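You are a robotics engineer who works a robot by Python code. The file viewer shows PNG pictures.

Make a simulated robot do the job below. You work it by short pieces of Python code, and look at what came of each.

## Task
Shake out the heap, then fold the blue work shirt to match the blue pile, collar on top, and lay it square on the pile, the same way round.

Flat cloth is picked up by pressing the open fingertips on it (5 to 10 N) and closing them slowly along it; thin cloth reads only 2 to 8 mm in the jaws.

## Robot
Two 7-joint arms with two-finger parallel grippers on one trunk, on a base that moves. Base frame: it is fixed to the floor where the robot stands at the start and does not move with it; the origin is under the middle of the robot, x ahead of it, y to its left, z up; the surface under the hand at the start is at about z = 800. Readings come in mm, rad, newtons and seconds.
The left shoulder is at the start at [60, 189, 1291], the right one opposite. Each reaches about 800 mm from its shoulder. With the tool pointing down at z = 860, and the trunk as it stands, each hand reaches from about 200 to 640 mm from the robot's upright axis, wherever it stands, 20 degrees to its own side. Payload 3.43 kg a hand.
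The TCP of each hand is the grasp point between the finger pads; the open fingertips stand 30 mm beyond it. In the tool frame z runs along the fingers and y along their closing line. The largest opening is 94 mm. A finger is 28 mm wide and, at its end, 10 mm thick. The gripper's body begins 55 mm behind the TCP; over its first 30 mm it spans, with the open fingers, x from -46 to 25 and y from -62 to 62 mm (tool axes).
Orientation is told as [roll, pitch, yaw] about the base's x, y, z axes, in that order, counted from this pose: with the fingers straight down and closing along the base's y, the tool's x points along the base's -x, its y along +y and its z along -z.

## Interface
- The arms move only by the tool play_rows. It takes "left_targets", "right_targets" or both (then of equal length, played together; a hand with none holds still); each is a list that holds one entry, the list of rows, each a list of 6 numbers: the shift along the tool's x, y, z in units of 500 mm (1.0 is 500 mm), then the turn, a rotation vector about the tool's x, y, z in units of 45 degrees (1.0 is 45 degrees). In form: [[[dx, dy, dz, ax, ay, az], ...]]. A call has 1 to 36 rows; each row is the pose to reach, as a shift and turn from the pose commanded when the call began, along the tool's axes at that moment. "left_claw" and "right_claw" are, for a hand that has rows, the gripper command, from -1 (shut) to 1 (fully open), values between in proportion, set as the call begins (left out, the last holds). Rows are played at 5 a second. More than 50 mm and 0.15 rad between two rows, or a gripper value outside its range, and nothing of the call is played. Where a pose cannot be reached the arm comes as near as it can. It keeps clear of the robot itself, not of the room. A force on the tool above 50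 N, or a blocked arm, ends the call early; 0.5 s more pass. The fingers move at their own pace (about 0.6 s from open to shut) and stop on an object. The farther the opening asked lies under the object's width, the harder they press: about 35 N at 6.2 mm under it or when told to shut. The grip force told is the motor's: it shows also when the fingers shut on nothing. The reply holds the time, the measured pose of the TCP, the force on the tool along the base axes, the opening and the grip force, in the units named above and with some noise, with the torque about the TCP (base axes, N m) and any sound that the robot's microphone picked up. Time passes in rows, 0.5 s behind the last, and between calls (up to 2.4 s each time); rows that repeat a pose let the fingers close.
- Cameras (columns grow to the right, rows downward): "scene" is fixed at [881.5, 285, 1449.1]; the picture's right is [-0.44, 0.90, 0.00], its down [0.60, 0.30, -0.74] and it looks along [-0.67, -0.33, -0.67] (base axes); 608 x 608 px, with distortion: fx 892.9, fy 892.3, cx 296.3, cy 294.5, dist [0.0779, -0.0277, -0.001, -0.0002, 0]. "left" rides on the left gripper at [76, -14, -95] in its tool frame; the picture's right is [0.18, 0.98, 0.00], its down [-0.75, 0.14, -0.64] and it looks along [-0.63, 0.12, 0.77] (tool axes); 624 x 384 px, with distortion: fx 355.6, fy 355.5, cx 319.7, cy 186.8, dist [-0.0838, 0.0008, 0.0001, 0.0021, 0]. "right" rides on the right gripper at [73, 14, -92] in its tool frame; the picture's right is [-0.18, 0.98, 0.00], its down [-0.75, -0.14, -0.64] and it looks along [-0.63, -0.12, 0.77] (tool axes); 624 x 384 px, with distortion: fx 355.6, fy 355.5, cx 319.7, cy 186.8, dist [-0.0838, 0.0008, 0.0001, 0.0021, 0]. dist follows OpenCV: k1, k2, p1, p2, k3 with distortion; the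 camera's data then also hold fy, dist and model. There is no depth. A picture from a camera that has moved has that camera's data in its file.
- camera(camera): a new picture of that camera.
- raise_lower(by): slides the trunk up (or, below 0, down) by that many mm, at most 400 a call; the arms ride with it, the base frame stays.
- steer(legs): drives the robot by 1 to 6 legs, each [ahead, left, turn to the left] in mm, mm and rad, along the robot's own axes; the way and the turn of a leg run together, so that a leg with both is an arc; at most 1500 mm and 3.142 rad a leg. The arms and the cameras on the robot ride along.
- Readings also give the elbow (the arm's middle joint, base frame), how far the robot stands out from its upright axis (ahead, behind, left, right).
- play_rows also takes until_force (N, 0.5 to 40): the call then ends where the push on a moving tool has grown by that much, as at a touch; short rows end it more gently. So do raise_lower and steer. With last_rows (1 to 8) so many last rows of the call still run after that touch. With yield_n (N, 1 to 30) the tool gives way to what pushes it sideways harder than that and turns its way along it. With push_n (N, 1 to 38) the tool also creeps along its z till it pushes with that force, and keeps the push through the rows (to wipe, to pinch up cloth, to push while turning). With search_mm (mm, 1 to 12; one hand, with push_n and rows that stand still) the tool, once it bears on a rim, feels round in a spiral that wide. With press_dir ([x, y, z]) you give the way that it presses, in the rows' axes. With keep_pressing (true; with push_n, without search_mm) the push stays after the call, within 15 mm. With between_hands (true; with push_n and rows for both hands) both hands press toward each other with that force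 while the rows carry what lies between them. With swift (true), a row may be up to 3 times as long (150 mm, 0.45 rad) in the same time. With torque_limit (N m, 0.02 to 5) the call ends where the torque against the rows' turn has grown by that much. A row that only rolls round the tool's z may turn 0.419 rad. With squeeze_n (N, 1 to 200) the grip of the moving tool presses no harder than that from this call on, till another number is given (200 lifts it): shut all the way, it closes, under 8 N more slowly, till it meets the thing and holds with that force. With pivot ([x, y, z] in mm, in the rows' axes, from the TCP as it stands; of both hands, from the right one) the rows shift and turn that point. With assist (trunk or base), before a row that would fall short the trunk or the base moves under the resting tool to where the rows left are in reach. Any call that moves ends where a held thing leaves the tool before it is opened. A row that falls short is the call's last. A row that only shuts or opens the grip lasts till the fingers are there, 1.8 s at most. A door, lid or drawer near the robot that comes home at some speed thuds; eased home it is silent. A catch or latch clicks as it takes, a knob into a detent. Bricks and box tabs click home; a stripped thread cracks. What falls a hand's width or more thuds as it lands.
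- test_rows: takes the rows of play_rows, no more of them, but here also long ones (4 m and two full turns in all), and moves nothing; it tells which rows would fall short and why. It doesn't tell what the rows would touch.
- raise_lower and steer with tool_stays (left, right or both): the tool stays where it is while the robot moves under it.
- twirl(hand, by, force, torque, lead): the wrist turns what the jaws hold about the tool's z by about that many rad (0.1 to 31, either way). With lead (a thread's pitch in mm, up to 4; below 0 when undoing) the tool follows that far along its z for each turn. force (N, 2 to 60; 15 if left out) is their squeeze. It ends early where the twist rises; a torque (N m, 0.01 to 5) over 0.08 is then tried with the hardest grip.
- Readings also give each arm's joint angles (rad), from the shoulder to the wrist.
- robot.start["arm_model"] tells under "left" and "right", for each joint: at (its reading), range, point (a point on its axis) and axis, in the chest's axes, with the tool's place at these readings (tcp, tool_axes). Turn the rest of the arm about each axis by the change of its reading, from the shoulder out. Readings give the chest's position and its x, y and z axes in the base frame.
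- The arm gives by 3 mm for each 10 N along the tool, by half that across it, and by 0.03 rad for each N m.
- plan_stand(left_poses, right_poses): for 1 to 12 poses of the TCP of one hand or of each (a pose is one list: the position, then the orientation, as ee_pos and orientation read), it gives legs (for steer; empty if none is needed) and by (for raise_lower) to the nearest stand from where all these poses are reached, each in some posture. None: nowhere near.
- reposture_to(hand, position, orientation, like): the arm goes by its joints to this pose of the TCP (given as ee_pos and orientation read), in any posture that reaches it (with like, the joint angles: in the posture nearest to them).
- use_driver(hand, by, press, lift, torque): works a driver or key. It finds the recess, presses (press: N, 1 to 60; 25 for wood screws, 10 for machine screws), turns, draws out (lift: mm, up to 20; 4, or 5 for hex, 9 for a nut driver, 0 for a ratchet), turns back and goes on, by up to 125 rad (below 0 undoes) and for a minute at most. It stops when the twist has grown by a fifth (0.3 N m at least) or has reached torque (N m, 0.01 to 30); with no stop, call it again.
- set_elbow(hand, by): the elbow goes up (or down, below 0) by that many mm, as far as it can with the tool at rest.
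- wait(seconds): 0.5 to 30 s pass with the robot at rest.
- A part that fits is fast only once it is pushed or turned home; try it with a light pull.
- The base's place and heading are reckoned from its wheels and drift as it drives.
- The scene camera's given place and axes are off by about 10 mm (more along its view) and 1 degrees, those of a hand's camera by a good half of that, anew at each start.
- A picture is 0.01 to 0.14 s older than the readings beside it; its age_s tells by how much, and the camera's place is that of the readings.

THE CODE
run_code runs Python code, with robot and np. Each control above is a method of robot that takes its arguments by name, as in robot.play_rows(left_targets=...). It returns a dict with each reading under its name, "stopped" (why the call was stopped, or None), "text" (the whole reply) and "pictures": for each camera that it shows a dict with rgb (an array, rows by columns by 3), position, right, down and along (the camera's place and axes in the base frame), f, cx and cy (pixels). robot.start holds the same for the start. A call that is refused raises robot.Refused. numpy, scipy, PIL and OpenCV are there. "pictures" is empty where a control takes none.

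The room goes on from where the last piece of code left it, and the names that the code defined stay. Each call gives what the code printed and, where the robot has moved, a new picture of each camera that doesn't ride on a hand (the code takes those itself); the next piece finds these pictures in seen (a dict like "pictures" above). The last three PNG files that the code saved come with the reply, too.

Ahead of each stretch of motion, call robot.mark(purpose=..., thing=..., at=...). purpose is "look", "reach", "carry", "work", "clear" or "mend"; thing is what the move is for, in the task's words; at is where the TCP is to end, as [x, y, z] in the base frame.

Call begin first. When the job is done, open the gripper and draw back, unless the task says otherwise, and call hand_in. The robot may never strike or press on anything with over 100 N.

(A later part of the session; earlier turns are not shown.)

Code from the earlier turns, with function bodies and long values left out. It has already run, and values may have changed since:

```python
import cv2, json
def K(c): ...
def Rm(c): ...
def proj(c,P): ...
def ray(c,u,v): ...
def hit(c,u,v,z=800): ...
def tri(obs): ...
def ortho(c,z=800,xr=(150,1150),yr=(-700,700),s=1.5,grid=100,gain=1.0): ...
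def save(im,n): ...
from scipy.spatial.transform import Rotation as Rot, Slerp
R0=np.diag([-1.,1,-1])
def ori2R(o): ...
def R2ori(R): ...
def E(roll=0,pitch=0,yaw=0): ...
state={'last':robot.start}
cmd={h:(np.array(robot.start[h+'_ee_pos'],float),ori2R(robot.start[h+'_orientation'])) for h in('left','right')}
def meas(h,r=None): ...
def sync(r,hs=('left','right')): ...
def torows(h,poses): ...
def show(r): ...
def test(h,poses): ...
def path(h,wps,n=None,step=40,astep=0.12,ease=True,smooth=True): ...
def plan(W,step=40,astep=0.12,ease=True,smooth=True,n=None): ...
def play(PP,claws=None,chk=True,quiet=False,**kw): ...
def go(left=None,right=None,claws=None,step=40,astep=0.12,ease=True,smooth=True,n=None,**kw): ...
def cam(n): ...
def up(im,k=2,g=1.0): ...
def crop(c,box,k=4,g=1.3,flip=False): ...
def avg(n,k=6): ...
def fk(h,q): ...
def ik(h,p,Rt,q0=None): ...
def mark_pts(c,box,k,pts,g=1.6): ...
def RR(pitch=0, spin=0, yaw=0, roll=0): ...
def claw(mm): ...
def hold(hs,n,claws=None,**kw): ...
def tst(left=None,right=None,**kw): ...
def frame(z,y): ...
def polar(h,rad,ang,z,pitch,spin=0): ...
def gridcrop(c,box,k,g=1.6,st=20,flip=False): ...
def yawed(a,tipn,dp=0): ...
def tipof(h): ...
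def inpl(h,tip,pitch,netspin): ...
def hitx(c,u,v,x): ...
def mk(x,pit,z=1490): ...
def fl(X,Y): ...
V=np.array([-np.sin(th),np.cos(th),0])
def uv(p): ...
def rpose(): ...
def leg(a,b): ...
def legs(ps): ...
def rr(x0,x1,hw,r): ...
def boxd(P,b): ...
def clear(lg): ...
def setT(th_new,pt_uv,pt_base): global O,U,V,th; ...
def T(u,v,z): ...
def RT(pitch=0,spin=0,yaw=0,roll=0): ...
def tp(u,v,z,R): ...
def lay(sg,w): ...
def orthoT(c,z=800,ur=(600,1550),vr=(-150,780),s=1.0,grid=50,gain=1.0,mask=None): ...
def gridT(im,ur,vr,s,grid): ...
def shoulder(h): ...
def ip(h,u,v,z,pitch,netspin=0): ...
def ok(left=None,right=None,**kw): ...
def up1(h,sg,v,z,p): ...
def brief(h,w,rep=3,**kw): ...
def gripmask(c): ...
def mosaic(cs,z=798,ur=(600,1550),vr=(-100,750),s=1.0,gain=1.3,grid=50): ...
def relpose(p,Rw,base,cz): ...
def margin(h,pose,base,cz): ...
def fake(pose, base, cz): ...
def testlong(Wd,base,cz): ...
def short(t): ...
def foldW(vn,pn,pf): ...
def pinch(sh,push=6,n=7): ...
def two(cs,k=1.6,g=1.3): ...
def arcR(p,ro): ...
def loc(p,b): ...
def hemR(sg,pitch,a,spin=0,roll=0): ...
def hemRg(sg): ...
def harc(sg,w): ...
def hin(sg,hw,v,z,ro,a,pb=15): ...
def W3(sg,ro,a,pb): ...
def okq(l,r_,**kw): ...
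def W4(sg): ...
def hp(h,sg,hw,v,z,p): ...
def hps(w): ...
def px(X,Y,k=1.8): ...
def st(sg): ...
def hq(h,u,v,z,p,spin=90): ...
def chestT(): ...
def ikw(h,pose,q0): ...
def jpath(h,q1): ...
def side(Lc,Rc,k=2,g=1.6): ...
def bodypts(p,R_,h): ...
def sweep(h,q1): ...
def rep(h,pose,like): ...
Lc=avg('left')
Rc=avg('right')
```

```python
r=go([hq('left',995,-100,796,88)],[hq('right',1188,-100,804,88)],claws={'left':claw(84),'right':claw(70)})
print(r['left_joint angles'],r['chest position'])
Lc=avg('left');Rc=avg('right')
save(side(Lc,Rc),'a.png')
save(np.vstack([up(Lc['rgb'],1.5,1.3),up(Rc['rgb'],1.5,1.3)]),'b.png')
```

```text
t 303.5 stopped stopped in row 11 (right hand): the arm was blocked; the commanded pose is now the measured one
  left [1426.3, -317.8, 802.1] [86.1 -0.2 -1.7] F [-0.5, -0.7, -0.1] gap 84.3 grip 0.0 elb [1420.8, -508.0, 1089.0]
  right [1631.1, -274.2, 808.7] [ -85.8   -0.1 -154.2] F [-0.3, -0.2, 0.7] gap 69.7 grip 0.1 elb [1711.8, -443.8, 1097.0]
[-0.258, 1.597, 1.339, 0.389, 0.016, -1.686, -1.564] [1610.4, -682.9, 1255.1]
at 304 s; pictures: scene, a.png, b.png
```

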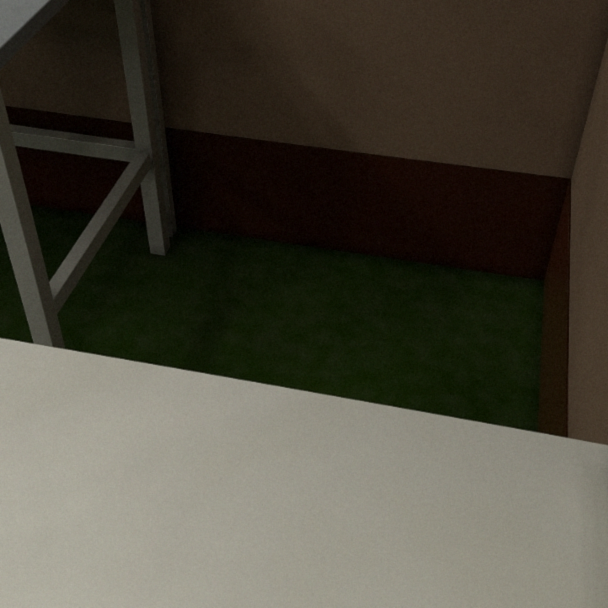

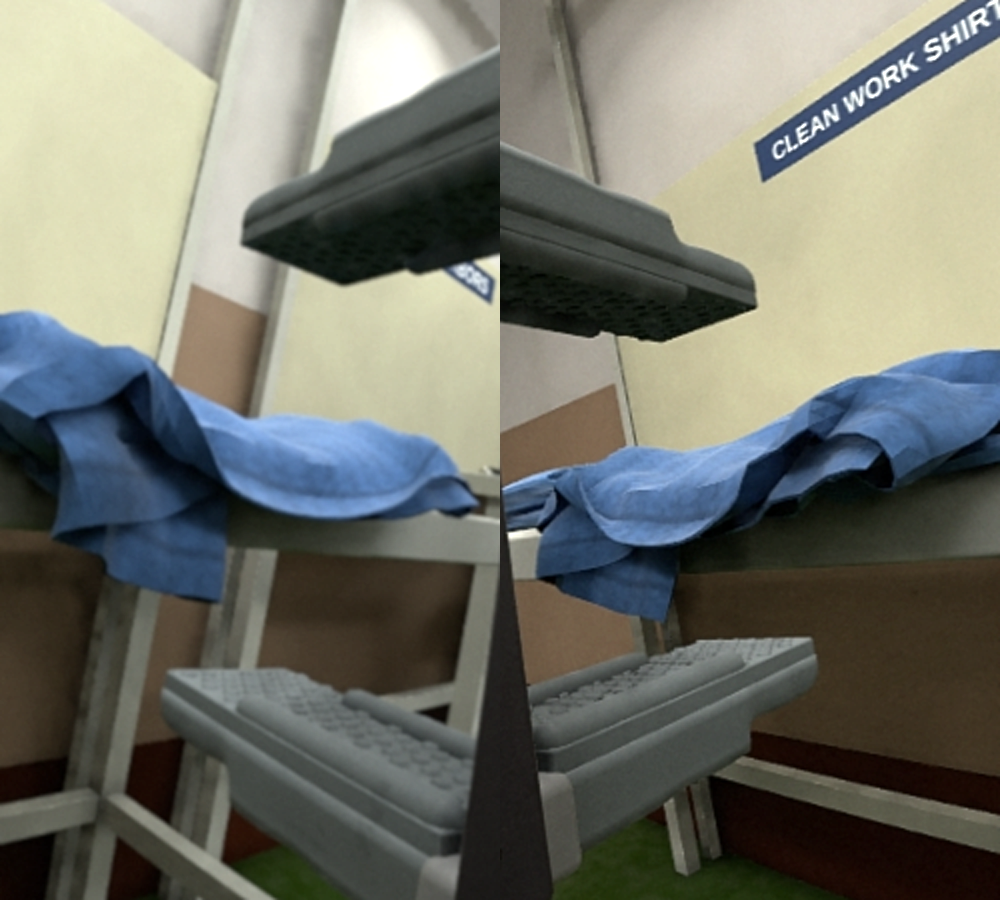

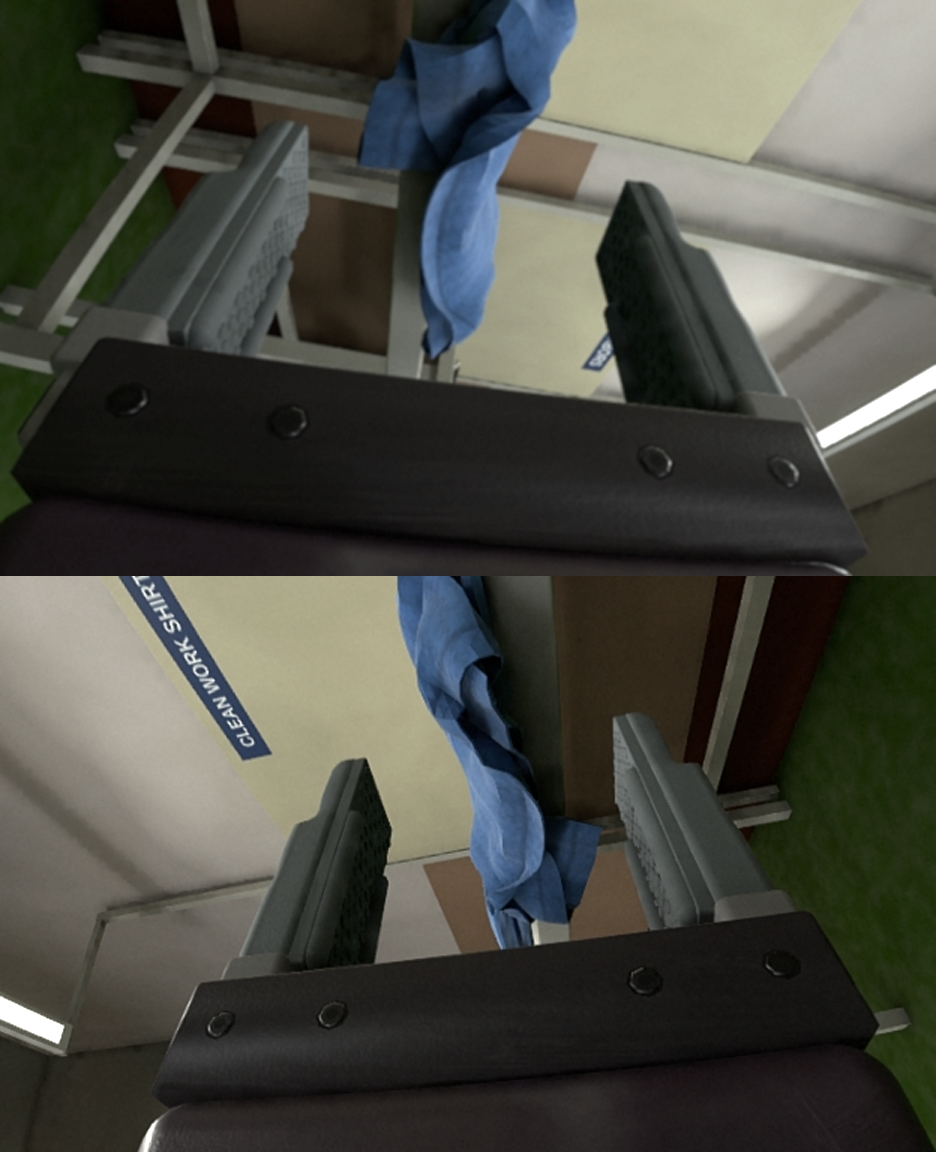

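```python
print(r['text'])
for h in('left','right'):
    print(h,uv(tipof(h)),uv(np.array(r[h+'_elbow'])),r[h+'_joint angles'])
    c,A=chestT(); p,R_,pts=fk(h,np.array(r[h+'_joint angles'])); print(np.array([uv(c+A@x) for x in pts]).round())
```

```text
t: 303.5
left_ee_pos: [1426.3, -317.8, 802.1]
left_orientation: [1.503, -0.004, -0.03]
left_wrist_force: [-0.5, -0.7, -0.1]
left_torque: [0.02, 0.06, -0.04]
left_finger_gap: 84.3
left_grip_force: 0.0
left_joint angles: [-0.258, 1.597, 1.339, 0.389, 0.016, -1.686, -1.564]
left_elbow: [1420.8, -508.0, 1089.0]
right_ee_pos: [1631.1, -274.2, 808.7]
right_orientation: [-1.497, -0.002, -2.691]
right_wrist_force: [-0.3, -0.2, 0.7]
right_torque: [-0.01, -0.14, -0.09]
right_finger_gap: 69.7
right_grip_force: 0.1
right_joint angles: [-0.246, 1.546, 1.379, 0.407, 0.009, -1.689, -1.567]
right_elbow: [1711.8, -443.8, 1097.0]
left joints allow a turn about the tool's z of: [1.396, -2.269]
right joints allow a turn about the tool's z of: [2.967, -1.396]
the left forearm leant on something, up to 24 N
trunk travel left (down, up): [-827.0, 163.0]
robot x, y, heading: [1611.0, -686.2, 1.781]
stands out: [440.0, 260.0, 270.0, 270.0]
chest position: [1610.4, -682.9, 1255.1]
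chest axes: [[-0.2109, 0.9775, -0.0013], [-0.9775, -0.2109, 0.0001], [-0.0002, 0.0012, 1.0]]
stops so far: 1
stopped in row 11 (right hand): the arm was blocked; the commanded pose is now the measured one
left [ 994. -100.  800.] [ 940. -314. 1089.] [-0.258, 1.597, 1.339, 0.389, 0.016, -1.686, -1.564]
[[ 900. -466. 1156.]
 [ 900. -466. 1256.]
 [ 941. -313. 1252.]
 [ 941. -315. 1089.]
 [ 945. -297.  998.]
 [ 936. -329.  817.]
 [ 954. -262.  812.]]
right [1189. -102.  806.] [1238. -314. 1097.] [-0.246, 1.546, 1.379, 0.407, 0.009, -1.689, -1.567]
[[1277. -468. 1155.]
 [1277. -469. 1255.]
 [1239. -314. 1259.]
 [1239. -314. 1097.]
 [1235. -297. 1005.]
 [1243. -331.  825.]
 [1227. -263.  820.]]
at 304 s; pictures: none, as the robot has not moved
```

```python
rc=robot.camera(camera='left'); print({k:v for k,v in rc.items() if k not in('pictures',)})
def rotv(c,h,k=2.2,g=1.6,pts={}):
    im=up(c['rgb'],k,g)
    for n,p in pts.items():
        u,v=proj(c,p)[0]; q=(int((u+.5)*k),int((v+.5)*k))
        cv2.circle(im,q,4,(255,0,0),-1)
    im=im[:int(260*k),int(150*k):int(480*k)]
    im=np.ascontiguousarray(np.rot90(im,1 if h=='left' else -1))
    for n,p in pts.items():
        u,v=proj(c,p)[0]; x,y=(u+.5-150)*k,(v+.5)*k
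        q=(int(y),int(im.shape[0]-x)) if h=='left' else (int(im.shape[1]-y),int(x))
        cv2.putText(im,n,(q[0]+5,q[1]),0,0.45,(255,255,0),1)
    return im
P={'e%d'%u:T(u,-3,799) for u in(950,1000,1050,1150,1200,1250)}
P.update({'Lup':T(1000,-26,838),'Llo':T(1000,-26,754),'Rup':T(1185,-26,839),'Rlo':T(1185,-26,769)})
save(np.hstack([rotv(Lc,'left',2.4,pts=P),rotv(Rc,'right',2.4,pts=P)]),'a.png')
save(np.hstack([gridcrop(Lc,(220,0,400,250),3.5),gridcrop(Rc,(250,0,430,250),3.5)]),'b.png')
```

```text
{'stopped': None, 'text': 'taken', 'taken': ''}
at 304 s; pictures: a.png, b.png
```

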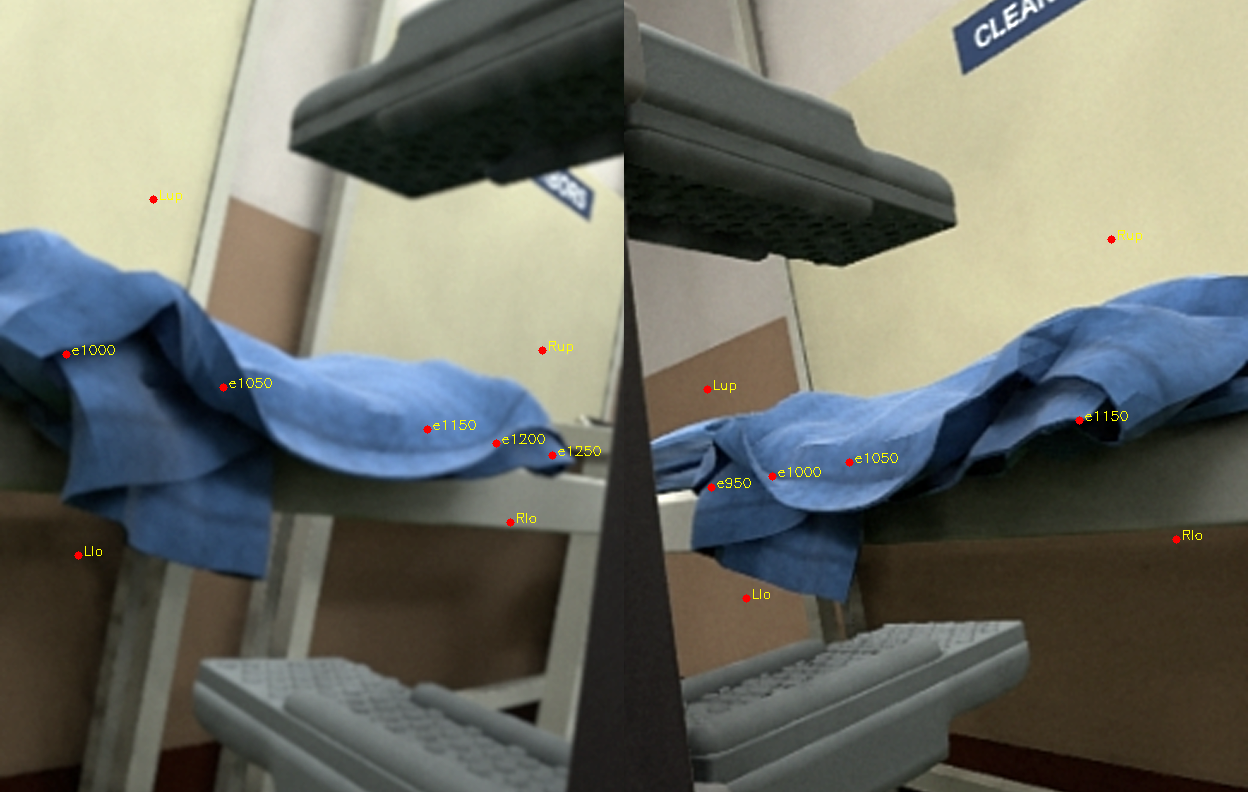

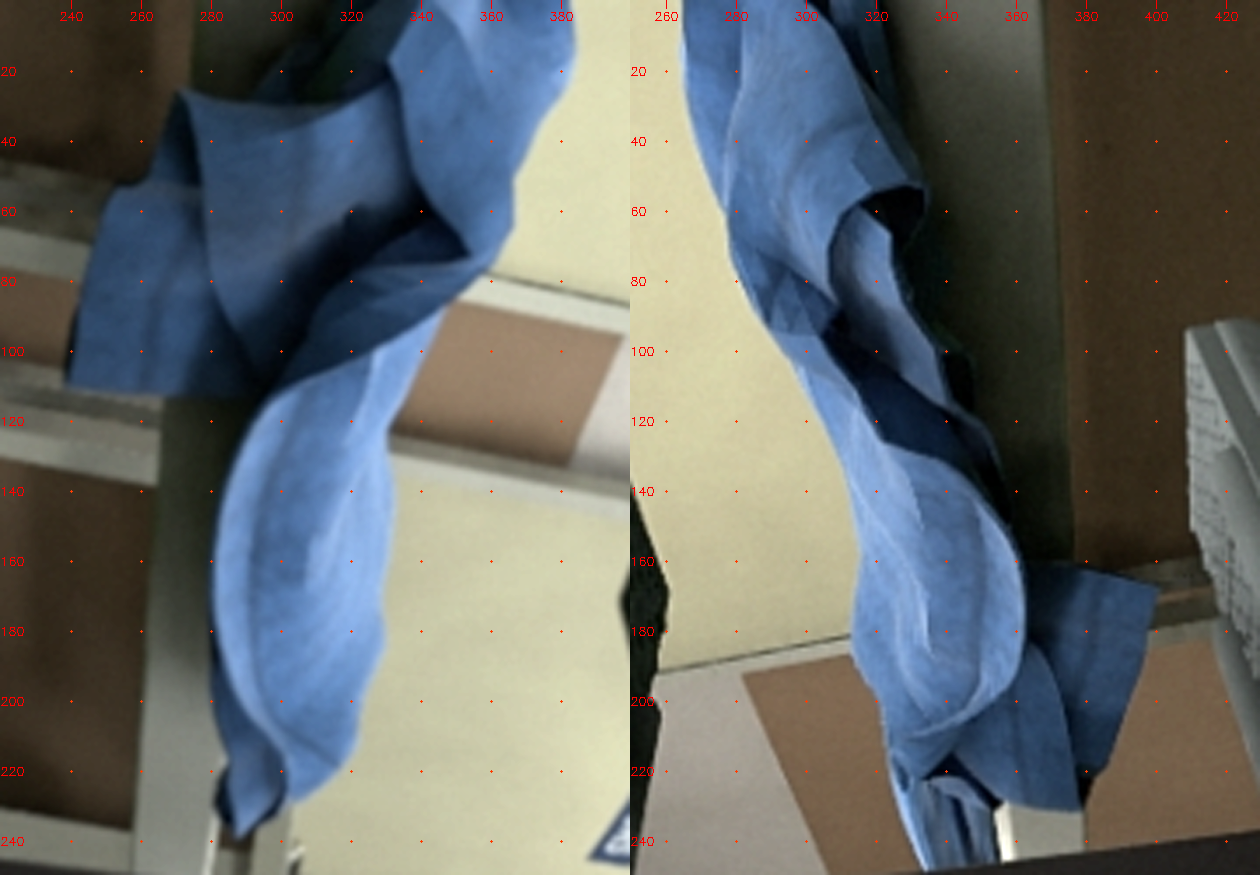

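```python
for n,a,b in(('flap inner',(239,109),(400,167)),('flap outer',(271,25),(378,231)),('flap low',(253,54),(386,217)),('R corner',(288,238),(333,53)),('R curl',(302,228),(308,72)),('R b',(282,222),(326,70)),('L curl',(354,74),(326,218)),('L outer',(331,17),(352,228))):
    p,e=tri([(Lc,*a),(Rc,*b)]); print(n,uv(p).round(),np.round(e,1))
# table edge check
for c,pts in((Lc,[(274,40),(266,120),(258,230)]),(Rc,[(368,10),(376,150)])):
    for q in pts:
        d=ray(c,*q); p=np.array(c['position']); t=(-3-uv(p)[1])/(d@V); print(uv(p+t*d).round())
```

```text
flap inner [1059.  -24.  751.] [2.5 2.5]
flap outer [985. -38. 773.] [4.2 4.2]
flap low [1005.  -37.  764.] [4.4 4.4]
R corner [1189.  -46.  796.] [1.9 1.9]
R curl [1176.  -40.  809.] [0.1 0.1]
R b [1174.  -39.  794.] [4.5 4.5]
L curl [1011.  -28.  820.] [3.1 3.1]
L outer [981. -27. 799.] [1.9 1.9]
[1017.   -3.  765.]
[1086.   -3.  764.]
[1266.   -3.  762.]
[1184.   -3.  768.]
[1061.   -3.  769.]
at 304 s; pictures: none, as the robot has not moved
```

```python
Lc=avg('left',14);Rc=avg('right',14)
def gam(c,g=0.5):
    d=dict(c); d['rgb']=(255*(c['rgb']/255.)**g).astype(np.uint8); return d
a=gridcrop(gam(Lc),(240,0,390,130),6,g=1.1); b=gridcrop(gam(Rc),(260,0,410,170),6,g=1.1)
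save(np.ascontiguousarray(np.rot90(a,1)),'a.png'); save(np.ascontiguousarray(np.rot90(b,-1)),'b.png')
```

```text
at 304 s; pictures: a.png, b.png
```

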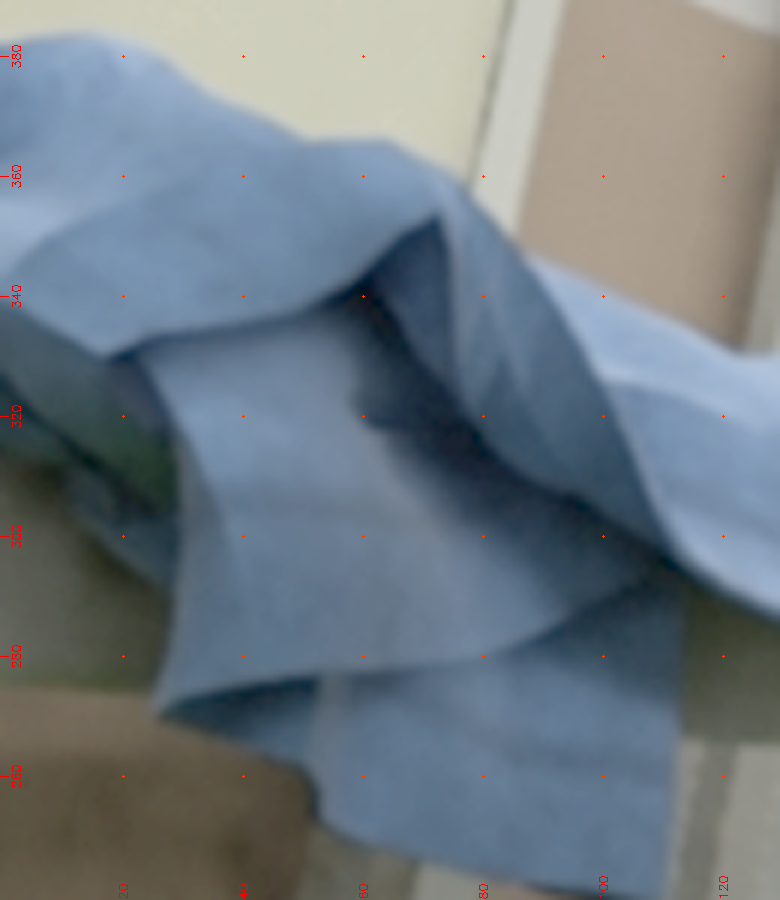

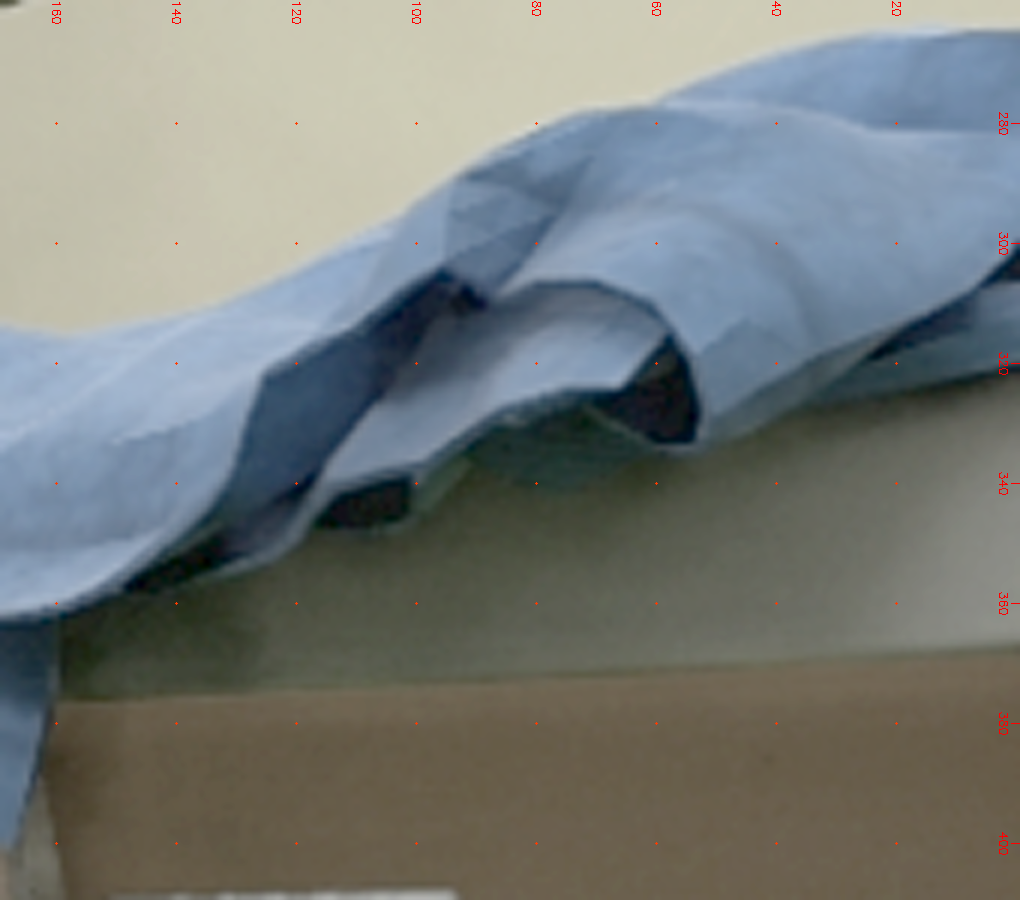

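```python
def atv(c,q,v):
    d=ray(c,*q); p=np.array(c['position']); t=(v-uv(p)[1])/(d@V); return uv(p+t*d).round()
for n,c,q in(('Lsh',Lc,(292,27)),('Lsh2',Lc,(306,11)),('Lsh3',Lc,(314,0)),('Rsh',Rc,(341,76)),('Rsh2',Rc,(334,60)),('Rsh3',Rc,(326,28)),('Rsh4',Rc,(320,0)),('Rflap',Rc,(347,112)),('Rflap2',Rc,(324,66))):
    print(n,[atv(c,q,v) for v in(-3,-12,-20,-30,-40)])
print(okq([hq('left',993,-20,796,88)],[hq('right',1184,-22,804,88)]))
```

```text
Lsh [array([1005.,   -3.,  775.]), array([1000.,  -12.,  776.]), array([996., -20., 777.]), array([990., -30., 778.]), array([984., -40., 779.])]
Lsh2 [array([994.,  -3., 782.]), array([989., -12., 783.]), array([985., -20., 783.]), array([980., -30., 784.]), array([974., -40., 785.])]
Lsh3 [array([986.,  -3., 786.]), array([982., -12., 786.]), array([978., -20., 787.]), array([973., -30., 787.]), array([968., -40., 788.])]
Rsh [array([1142.,   -3.,  789.]), array([1149.,  -12.,  790.]), array([1155.,  -20.,  790.]), array([1162.,  -30.,  791.]), array([1169.,  -40.,  791.])]
Rsh2 [array([1156.,   -3.,  792.]), array([1162.,  -12.,  792.]), array([1167.,  -20.,  793.]), array([1174.,  -30.,  793.]), array([1180.,  -40.,  794.])]
Rsh3 [array([1179.,   -3.,  794.]), array([1184.,  -12.,  794.]), array([1188.,  -20.,  794.]), array([1194.,  -30.,  795.]), array([1199.,  -40.,  795.])]
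Rsh4 [array([1196.,   -3.,  795.]), array([1200.,  -12.,  795.]), array([1204.,  -20.,  795.]), array([1209.,  -30.,  796.]), array([1213.,  -40.,  796.])]
Rflap [array([1110.,   -3.,  788.]), array([1118.,  -12.,  789.]), array([1125.,  -20.,  790.]), array([1134.,  -30.,  790.]), array([1143.,  -40.,  791.])]
Rflap2 [array([1153.,   -3.,  799.]), array([1159.,  -12.,  799.]), array([1164.,  -20.,  799.]), array([1171.,  -30.,  799.]), array([1178.,  -40.,  800.])]
every row is in reach
at 304 s; pictures: scene
```

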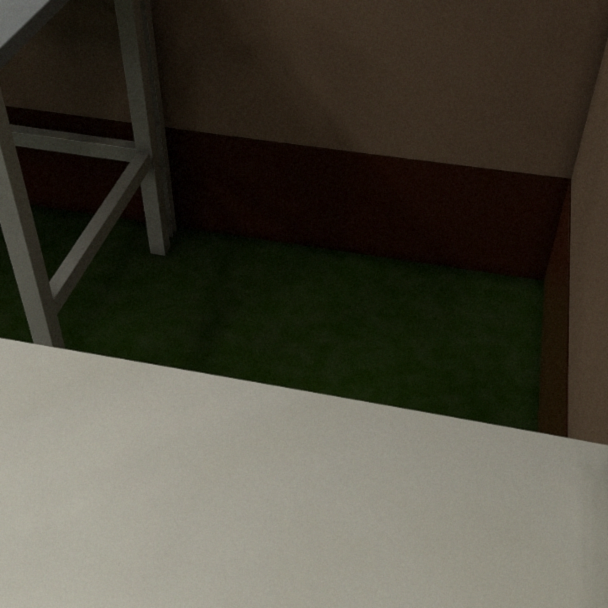

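```python
r=go([hq('left',994,-19,796,88)],[hq('right',1184,-22,804,88)],step=25)
print([l for l in r['text'].split('\n') if 'lean' in l]); print(r['left_joint angles'],uv(tipof('left')),uv(tipof('right')))
Lc2=avg('left',8);Rc2=avg('right',8)
save(side(gam(Lc2,0.65),gam(Rc2,0.65),2.2,1.1),'a.png')
```

```text
t 305.0 stopped None
  left [1409.2, -239.4, 796.6] [87.8  0.   0.3] F [-0.4, -0.9, -0.1] gap 84.3 grip 0.0 elb [1411.1, -487.0, 1075.0]
  right [1606.7, -197.4, 805.2] [ -87.7   -0.1 -155.6] F [-0.5, -0.6, 0.7] gap 69.7 grip 0.0 elb [1707.9, -421.0, 1084.3]
['the left forearm leant on something, up to 14 N']
[-0.201, 1.695, 1.101, 0.319, -0.007, -1.508, -1.571] [994. -19. 796.] [1184.  -22.  804.]
at 305 s; pictures: scene, a.png
```

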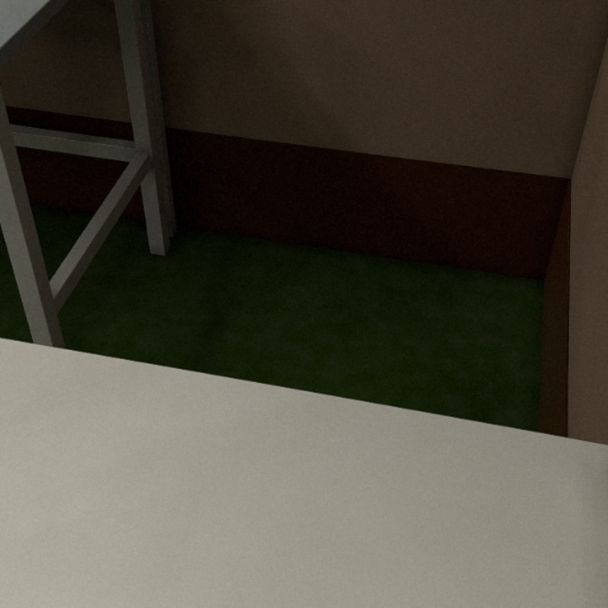

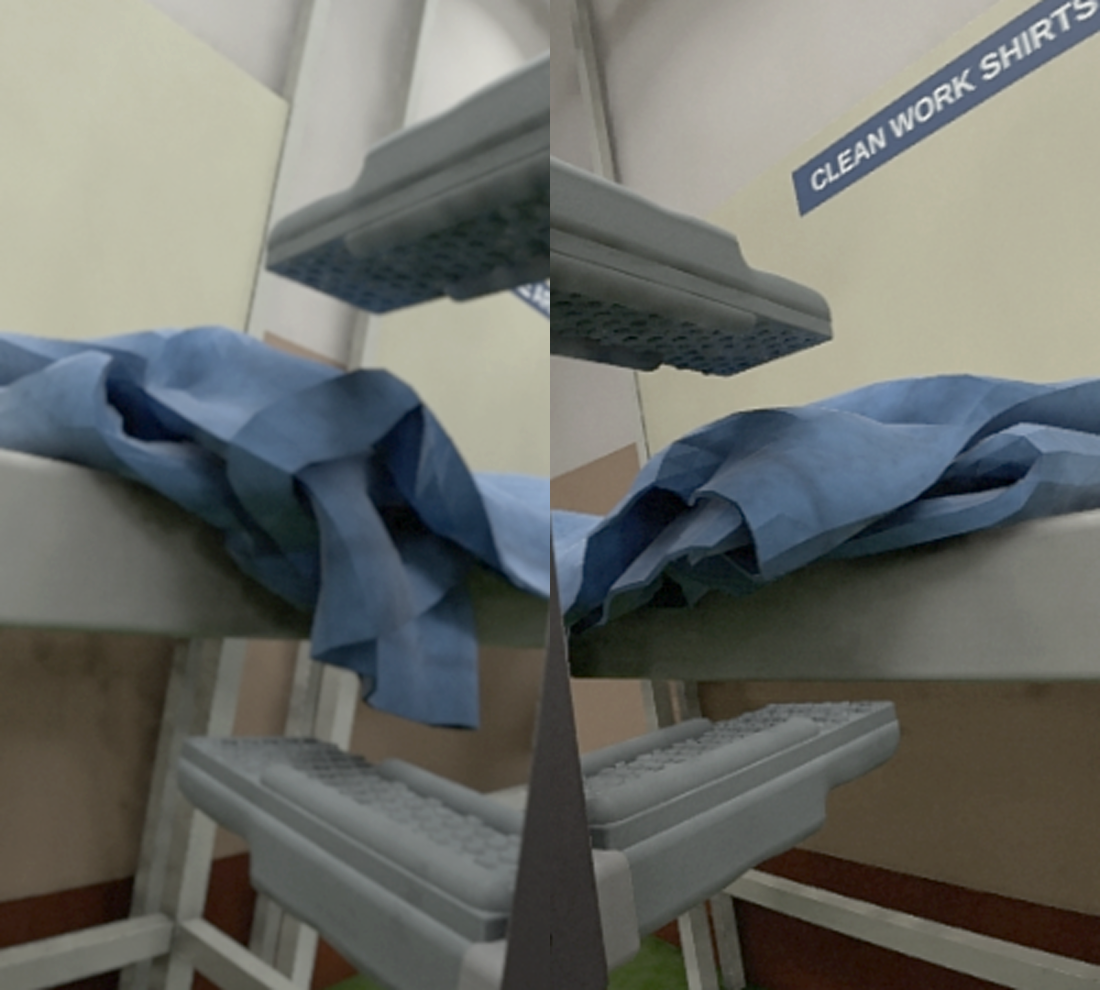

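```python
r=robot.wait(seconds=0.5); state['last']=r; print(r['text'])
c,A=chestT()
for h in('left','right'):
    p,R_,pts=fk(h,np.array(r[h+'_joint angles'])); print(np.array([uv(c+A@x) for x in pts]).round())
P={'e%d'%u:T(u,-3,799) for u in(950,1000,1200,1250)}
P.update({'Lc':T(994,-19,810),'Rc':T(1184,-22,810)})
save(np.hstack([gridcrop(gam(Lc2,.6),(220,0,400,250),3.5,1.1),gridcrop(gam(Rc2,.6),(250,0,430,250),3.5,1.1)]),'b.png')
```

```text
t: 305.5
left_ee_pos: [1409.3, -239.5, 796.6]
left_orientation: [1.532, 0.0, 0.005]
left_wrist_force: [-0.2, -0.8, -0.2]
left_mean force: [-0.36, -0.75, -0.16]
left_torque: [0.03, 0.06, 0.0]
left_finger_gap: 84.3
left_grip_force: 0.0
left_joint angles: [-0.201, 1.695, 1.101, 0.321, -0.007, -1.508, -1.571]
left_elbow: [1411.1, -487.0, 1075.0]
right_ee_pos: [1607.0, -197.6, 805.2]
right_orientation: [-1.529, -0.002, -2.716]
right_wrist_force: [-0.2, -0.3, 0.8]
right_mean force: [-0.21, -0.35, 0.61]
right_torque: [-0.03, -0.14, -0.09]
right_finger_gap: 69.7
right_grip_force: 0.2
right_joint angles: [-0.213, 1.635, 1.152, 0.339, -0.002, -1.515, -1.569]
right_elbow: [1707.9, -421.0, 1084.3]
trunk travel left (down, up): [-827.0, 163.0]
robot x, y, heading: [1611.0, -686.2, 1.781]
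stands out: [520.0, 260.0, 270.0, 270.0]
chest position: [1610.2, -682.4, 1255.1]
chest axes: [[-0.2109, 0.9775, -0.0016], [-0.9775, -0.2109, 0.0], [-0.0004, 0.0016, 1.0]]
stops so far: 1
[[ 900. -466. 1156.]
 [ 900. -466. 1256.]
 [ 932. -312. 1236.]
 [ 936. -291. 1075.]
 [ 944. -255.  989.]
 [ 945. -251.  805.]
 [ 959. -182.  803.]]
[[1277. -468. 1155.]
 [1277. -468. 1255.]
 [1245. -313. 1245.]
 [1240. -291. 1084.]
 [1232. -256.  998.]
 [1232. -253.  814.]
 [1217. -184.  812.]]
at 305 s; pictures: scene, b.png
```

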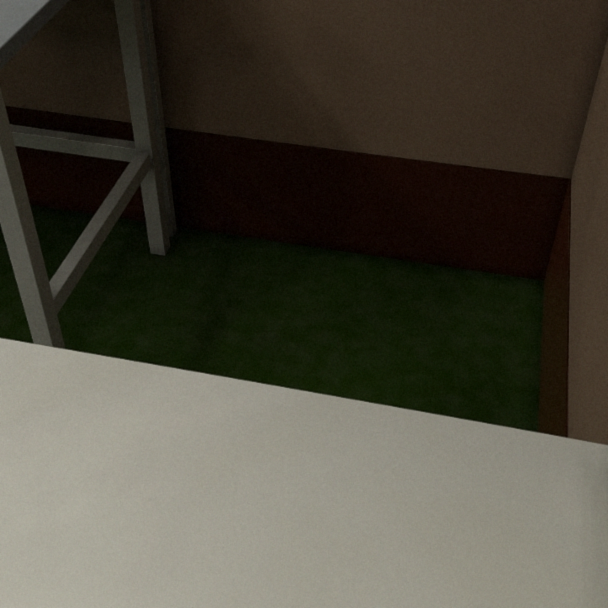

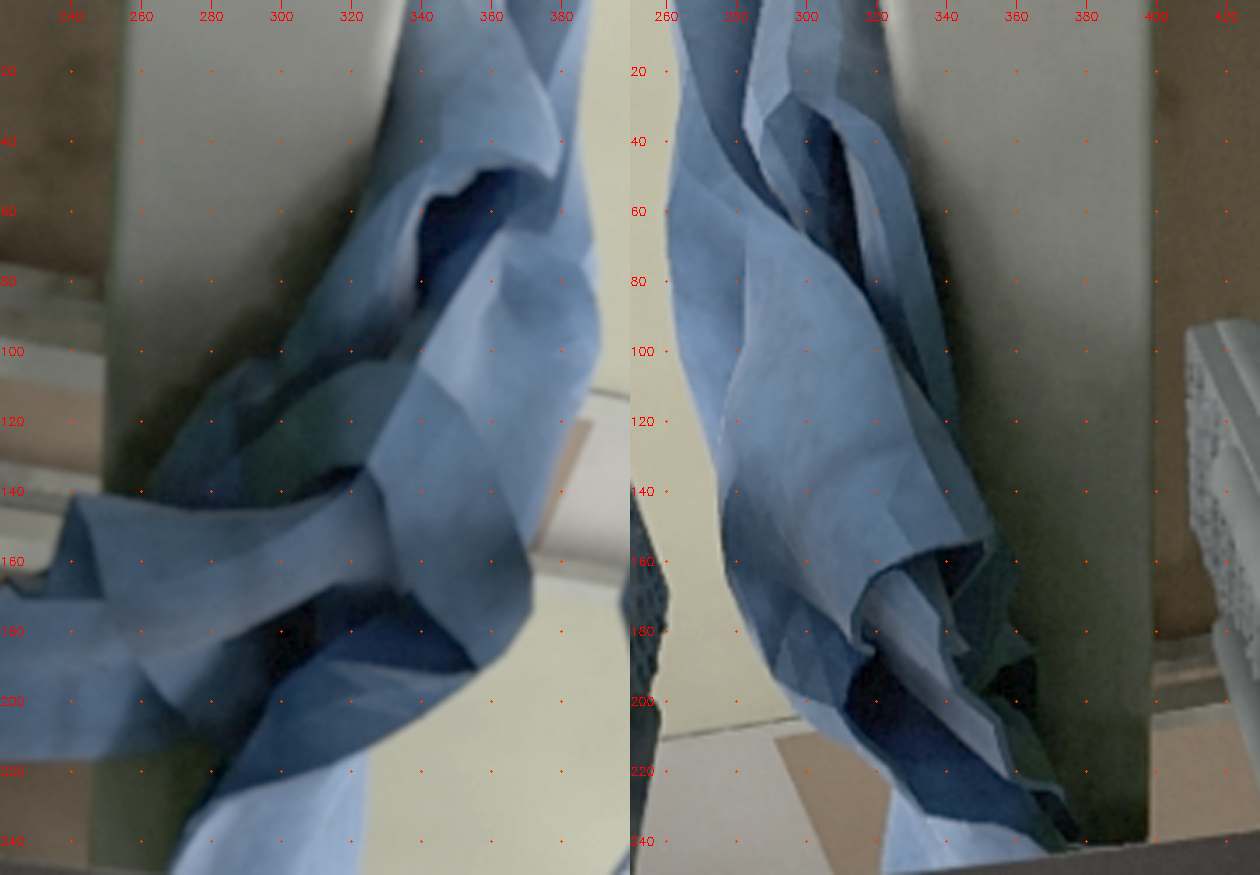

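```python
for n,a,b in(('L outer',(Lc,331,17),(Lc2,325,133)),('L flap',(Lc,271,25),(Lc2,241,141)),('L curl',(Lc,354,74),(Lc2,356,191)),('L sh',(Lc,306,11),(Lc2,290,103)),('L sh low',(Lc,292,27),(Lc2,263,141)),('R corner',(Rc,333,53),(Rc2,350,154)),('R curl',(Rc,311,89),(Rc2,319,186)),('R flap',(Rc,324,66),(Rc2,340,178)),('R sh',(Rc,341,76),(Rc2,361,167))):
    p,e=tri([a,b]); print(n,uv(p).round(),np.round(e,1))
for n,c,qs in(('L',Lc2,[(335,0),(328,45),(253,10),(250,100)]),('R',Rc2,[(322,0),(326,20),(399,10),(398,150)])):
    for q in qs: print(n,q,atv(c,q,-3),atv(c,q,-8))
```

```text
L outer [978. -34. 797.] [0. 0.]
L flap [988. -34. 768.] [0.1 0.1]
L curl [1008.  -32.  816.] [0. 0.]
L sh [995.   0. 782.] [0. 0.]
L sh low [988. -33. 777.] [1.4 1.4]
R corner [1180.  -32.  794.] [0.2 0.2]
R curl [1153.  -23.  810.] [0.2 0.2]
R flap [1181.  -44.  799.] [0.3 0.3]
R sh [1152.  -15.  790.] [0.2 0.2]
L (335, 0) [945.  -3. 792.] [943.  -8. 792.]
L (328, 45) [962.  -3. 793.] [959.  -8. 793.]
L (253, 10) [954.  -3. 765.] [952.  -8. 766.]
L (250, 100) [994.  -3. 765.] [990.  -8. 766.]
R (322, 0) [1227.   -3.  794.] [1229.   -8.  794.]
R (326, 20) [1220.   -3.  794.] [1222.   -8.  794.]
R (399, 10) [1218.   -3.  768.] [1221.   -8.  769.]
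R (398, 150) [1146.   -3.  769.] [1151.   -8.  770.]
at 305 s; pictures: none, as the robot has not moved
```

```python
robot.mark(purpose='work',thing='hem of the blue work shirt, set back flush with the shoulders',at=[float(x) for x in hq('left',986,16,842,82)[0]])
L=hq('left',995,-17,808,88);R_=hq('right',1182,-17,810,88)
PP={'left':[hq('left',995,-17,800,88),hq('left',995,-17,805,88),L,L,L,L],'right':[hq('right',1182,-18,806,88),hq('right',1182,-17,808,88),R_,R_,R_,R_]}
r=play(PP,{'left':-1,'right':-1},squeeze_n=34)
print([l for l in r['text'].split('\n') if 'lean' in l])
r=go([hq('left',992,-14,838,84)],[hq('right',1186,-14,838,84)],step=15)
Lc3=avg('left',6);Rc3=avg('right',6)
save(side(gam(Lc3,0.65),gam(Rc3,0.65),2.2,1.1),'a.png')
```

```text
t 306.8 stopped None
  left [1410.0, -236.9, 808.4] [87.8  0.2  0.3] F [-0.5, -0.7, -0.2] gap 5.8 grip 34.1 elb [1412.1, -482.0, 1087.1]
  right [1604.3, -193.2, 810.7] [ -87.9   -0.2 -155.6] F [-0.2, -0.5, 0.7] gap 6.1 grip 34.8 elb [1706.1, -418.9, 1088.0]
[]
t 309.0 stopped None
  left [1406.6, -234.3, 840.6] [84.3  0.1  0.6] F [-0.6, -0.5, -0.1] gap 5.8 grip 35.2 elb [1410.0, -470.2, 1133.0]
  right [1606.8, -189.4, 840.8] [ -84.1    0.  -156.5] F [0.1, -0.4, 0.3] gap 6.1 grip 35.4 elb [1702.0, -407.2, 1134.0]
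at 310 s; pictures: scene, a.png
```

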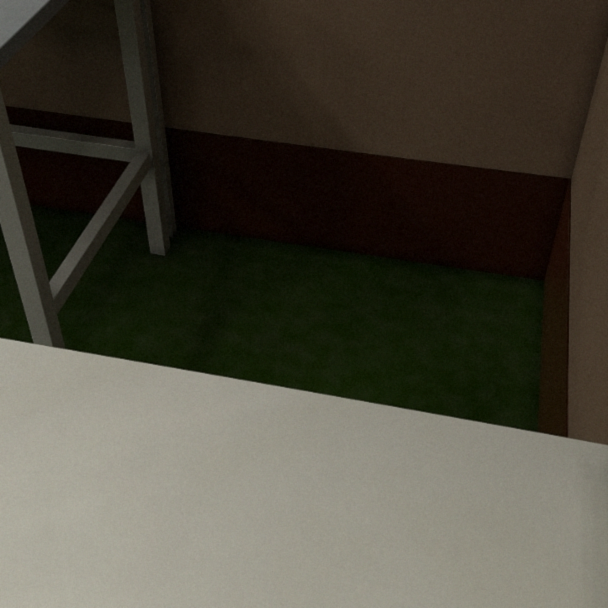

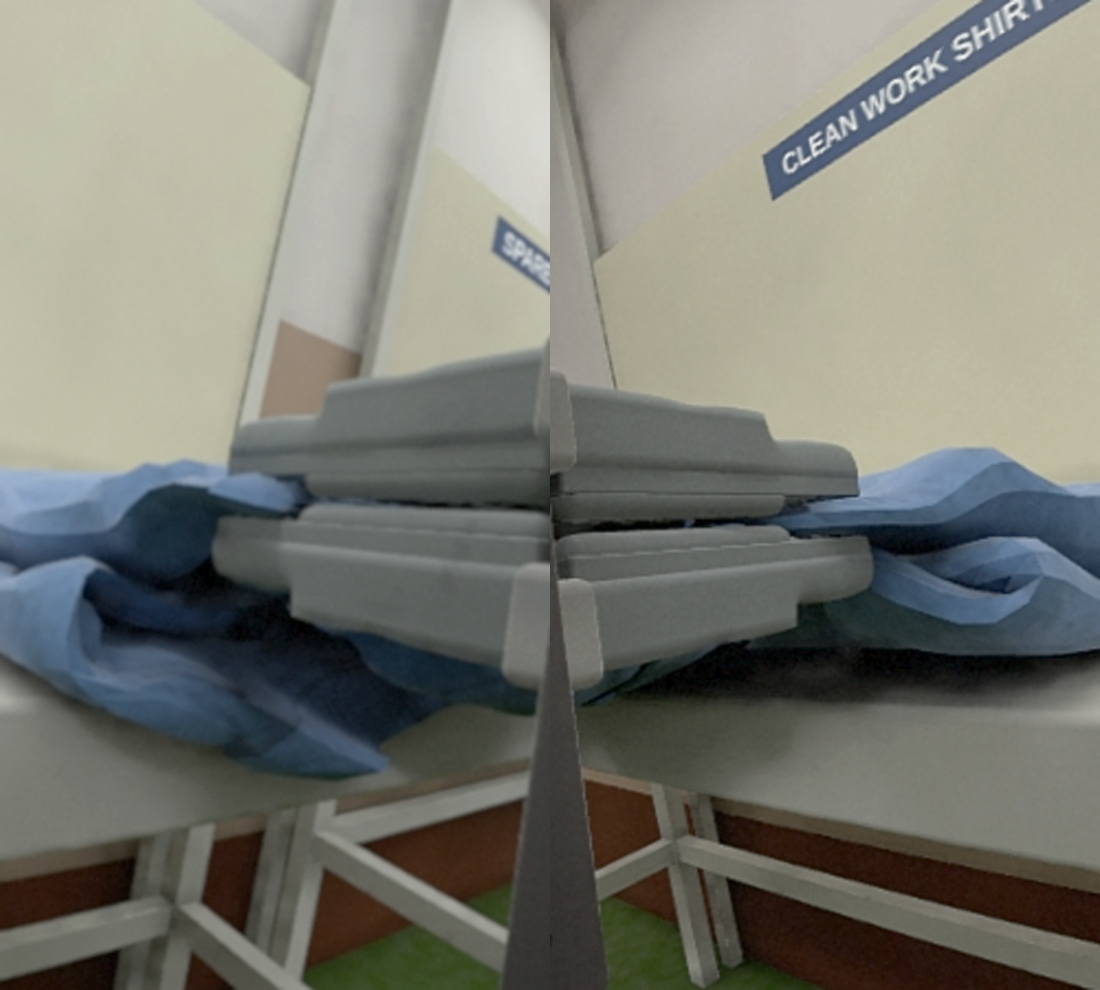

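```python
Lc3=avg('left',14);Rc3=avg('right',14)
a=gridcrop(gam(Lc3,.5),(200,0,400,260),4.5,g=1.15); b=gridcrop(gam(Rc3,.5),(240,0,440,260),4.5,g=1.15)
save(np.ascontiguousarray(np.rot90(a,1)),'a.png'); save(np.ascontiguousarray(np.rot90(b,-1)),'b.png')
```

```text
at 310 s; pictures: a.png, b.png
```

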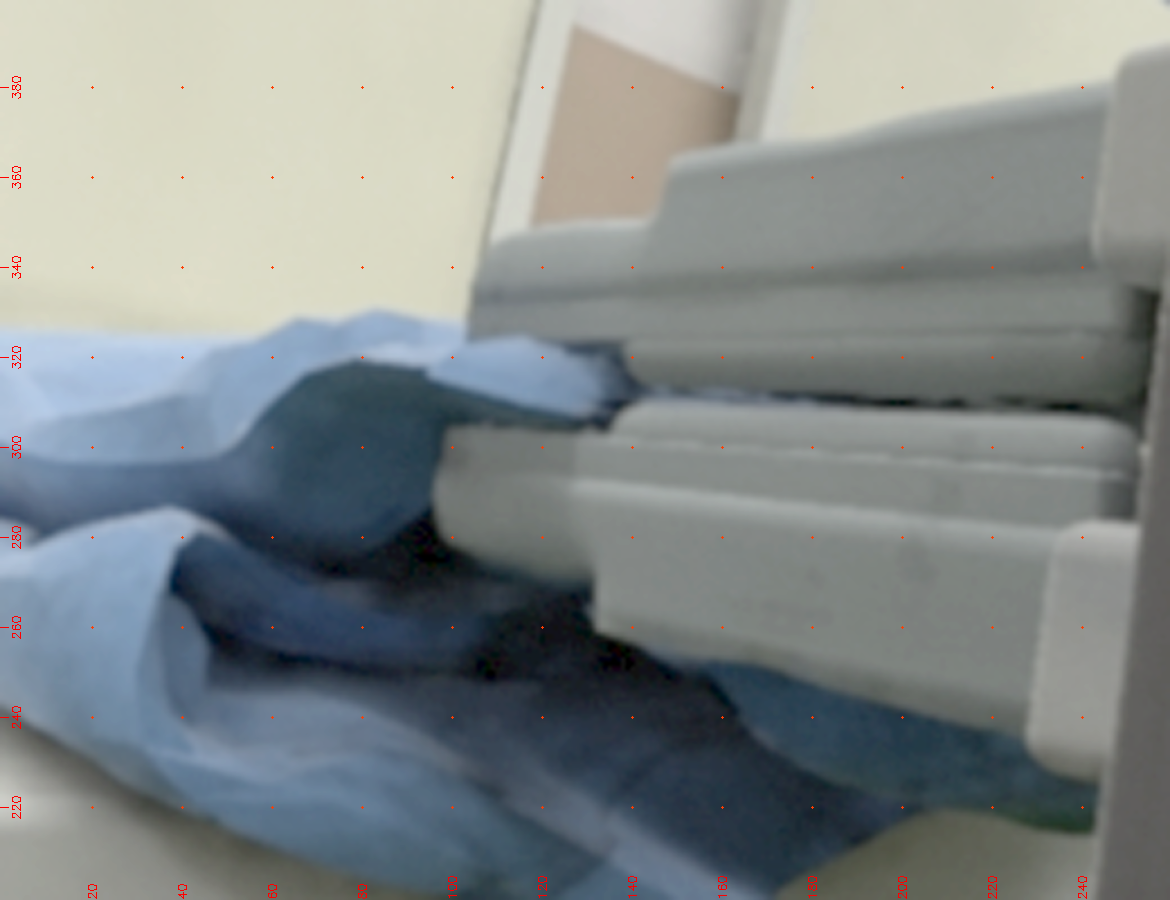

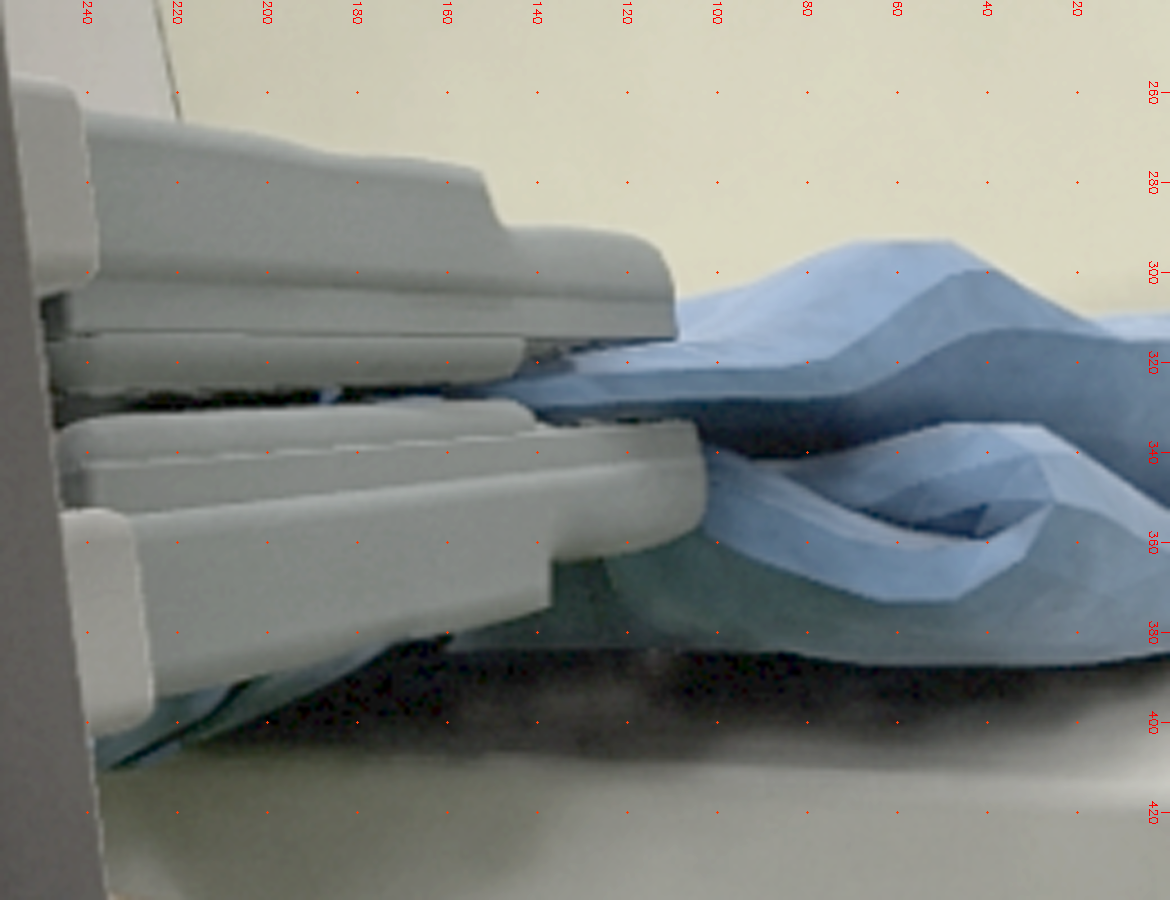

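```python
r=go([hq('left',982,-1,842,82)],[hq('right',1184,-41,822,86)],step=10)
print([l for l in r['text'].split('\n') if 'lean' in l],r['right_joint angles'])
Lc4=avg('left',8);Rc4=avg('right',8)
save(side(gam(Lc4,0.6),gam(Rc4,0.6),2.2,1.1),'a.png')
```

```text
t 311.4 stopped None
  left [1395.2, -223.6, 845.7] [81.9  0.2  2.4] F [-0.5, -0.9, -0.2] gap 5.8 grip 35.5 elb [1405.9, -464.0, 1145.9]
  right [1610.5, -215.9, 824.4] [ -86.    -0.1 -155.5] F [-0.5, 0.1, 0.7] gap 6.1 grip 35.1 elb [1704.1, -420.0, 1112.1]
[] [-0.232, 1.468, 1.302, 0.431, 0.016, -1.56, -1.569]
at 312 s; pictures: scene, a.png
```

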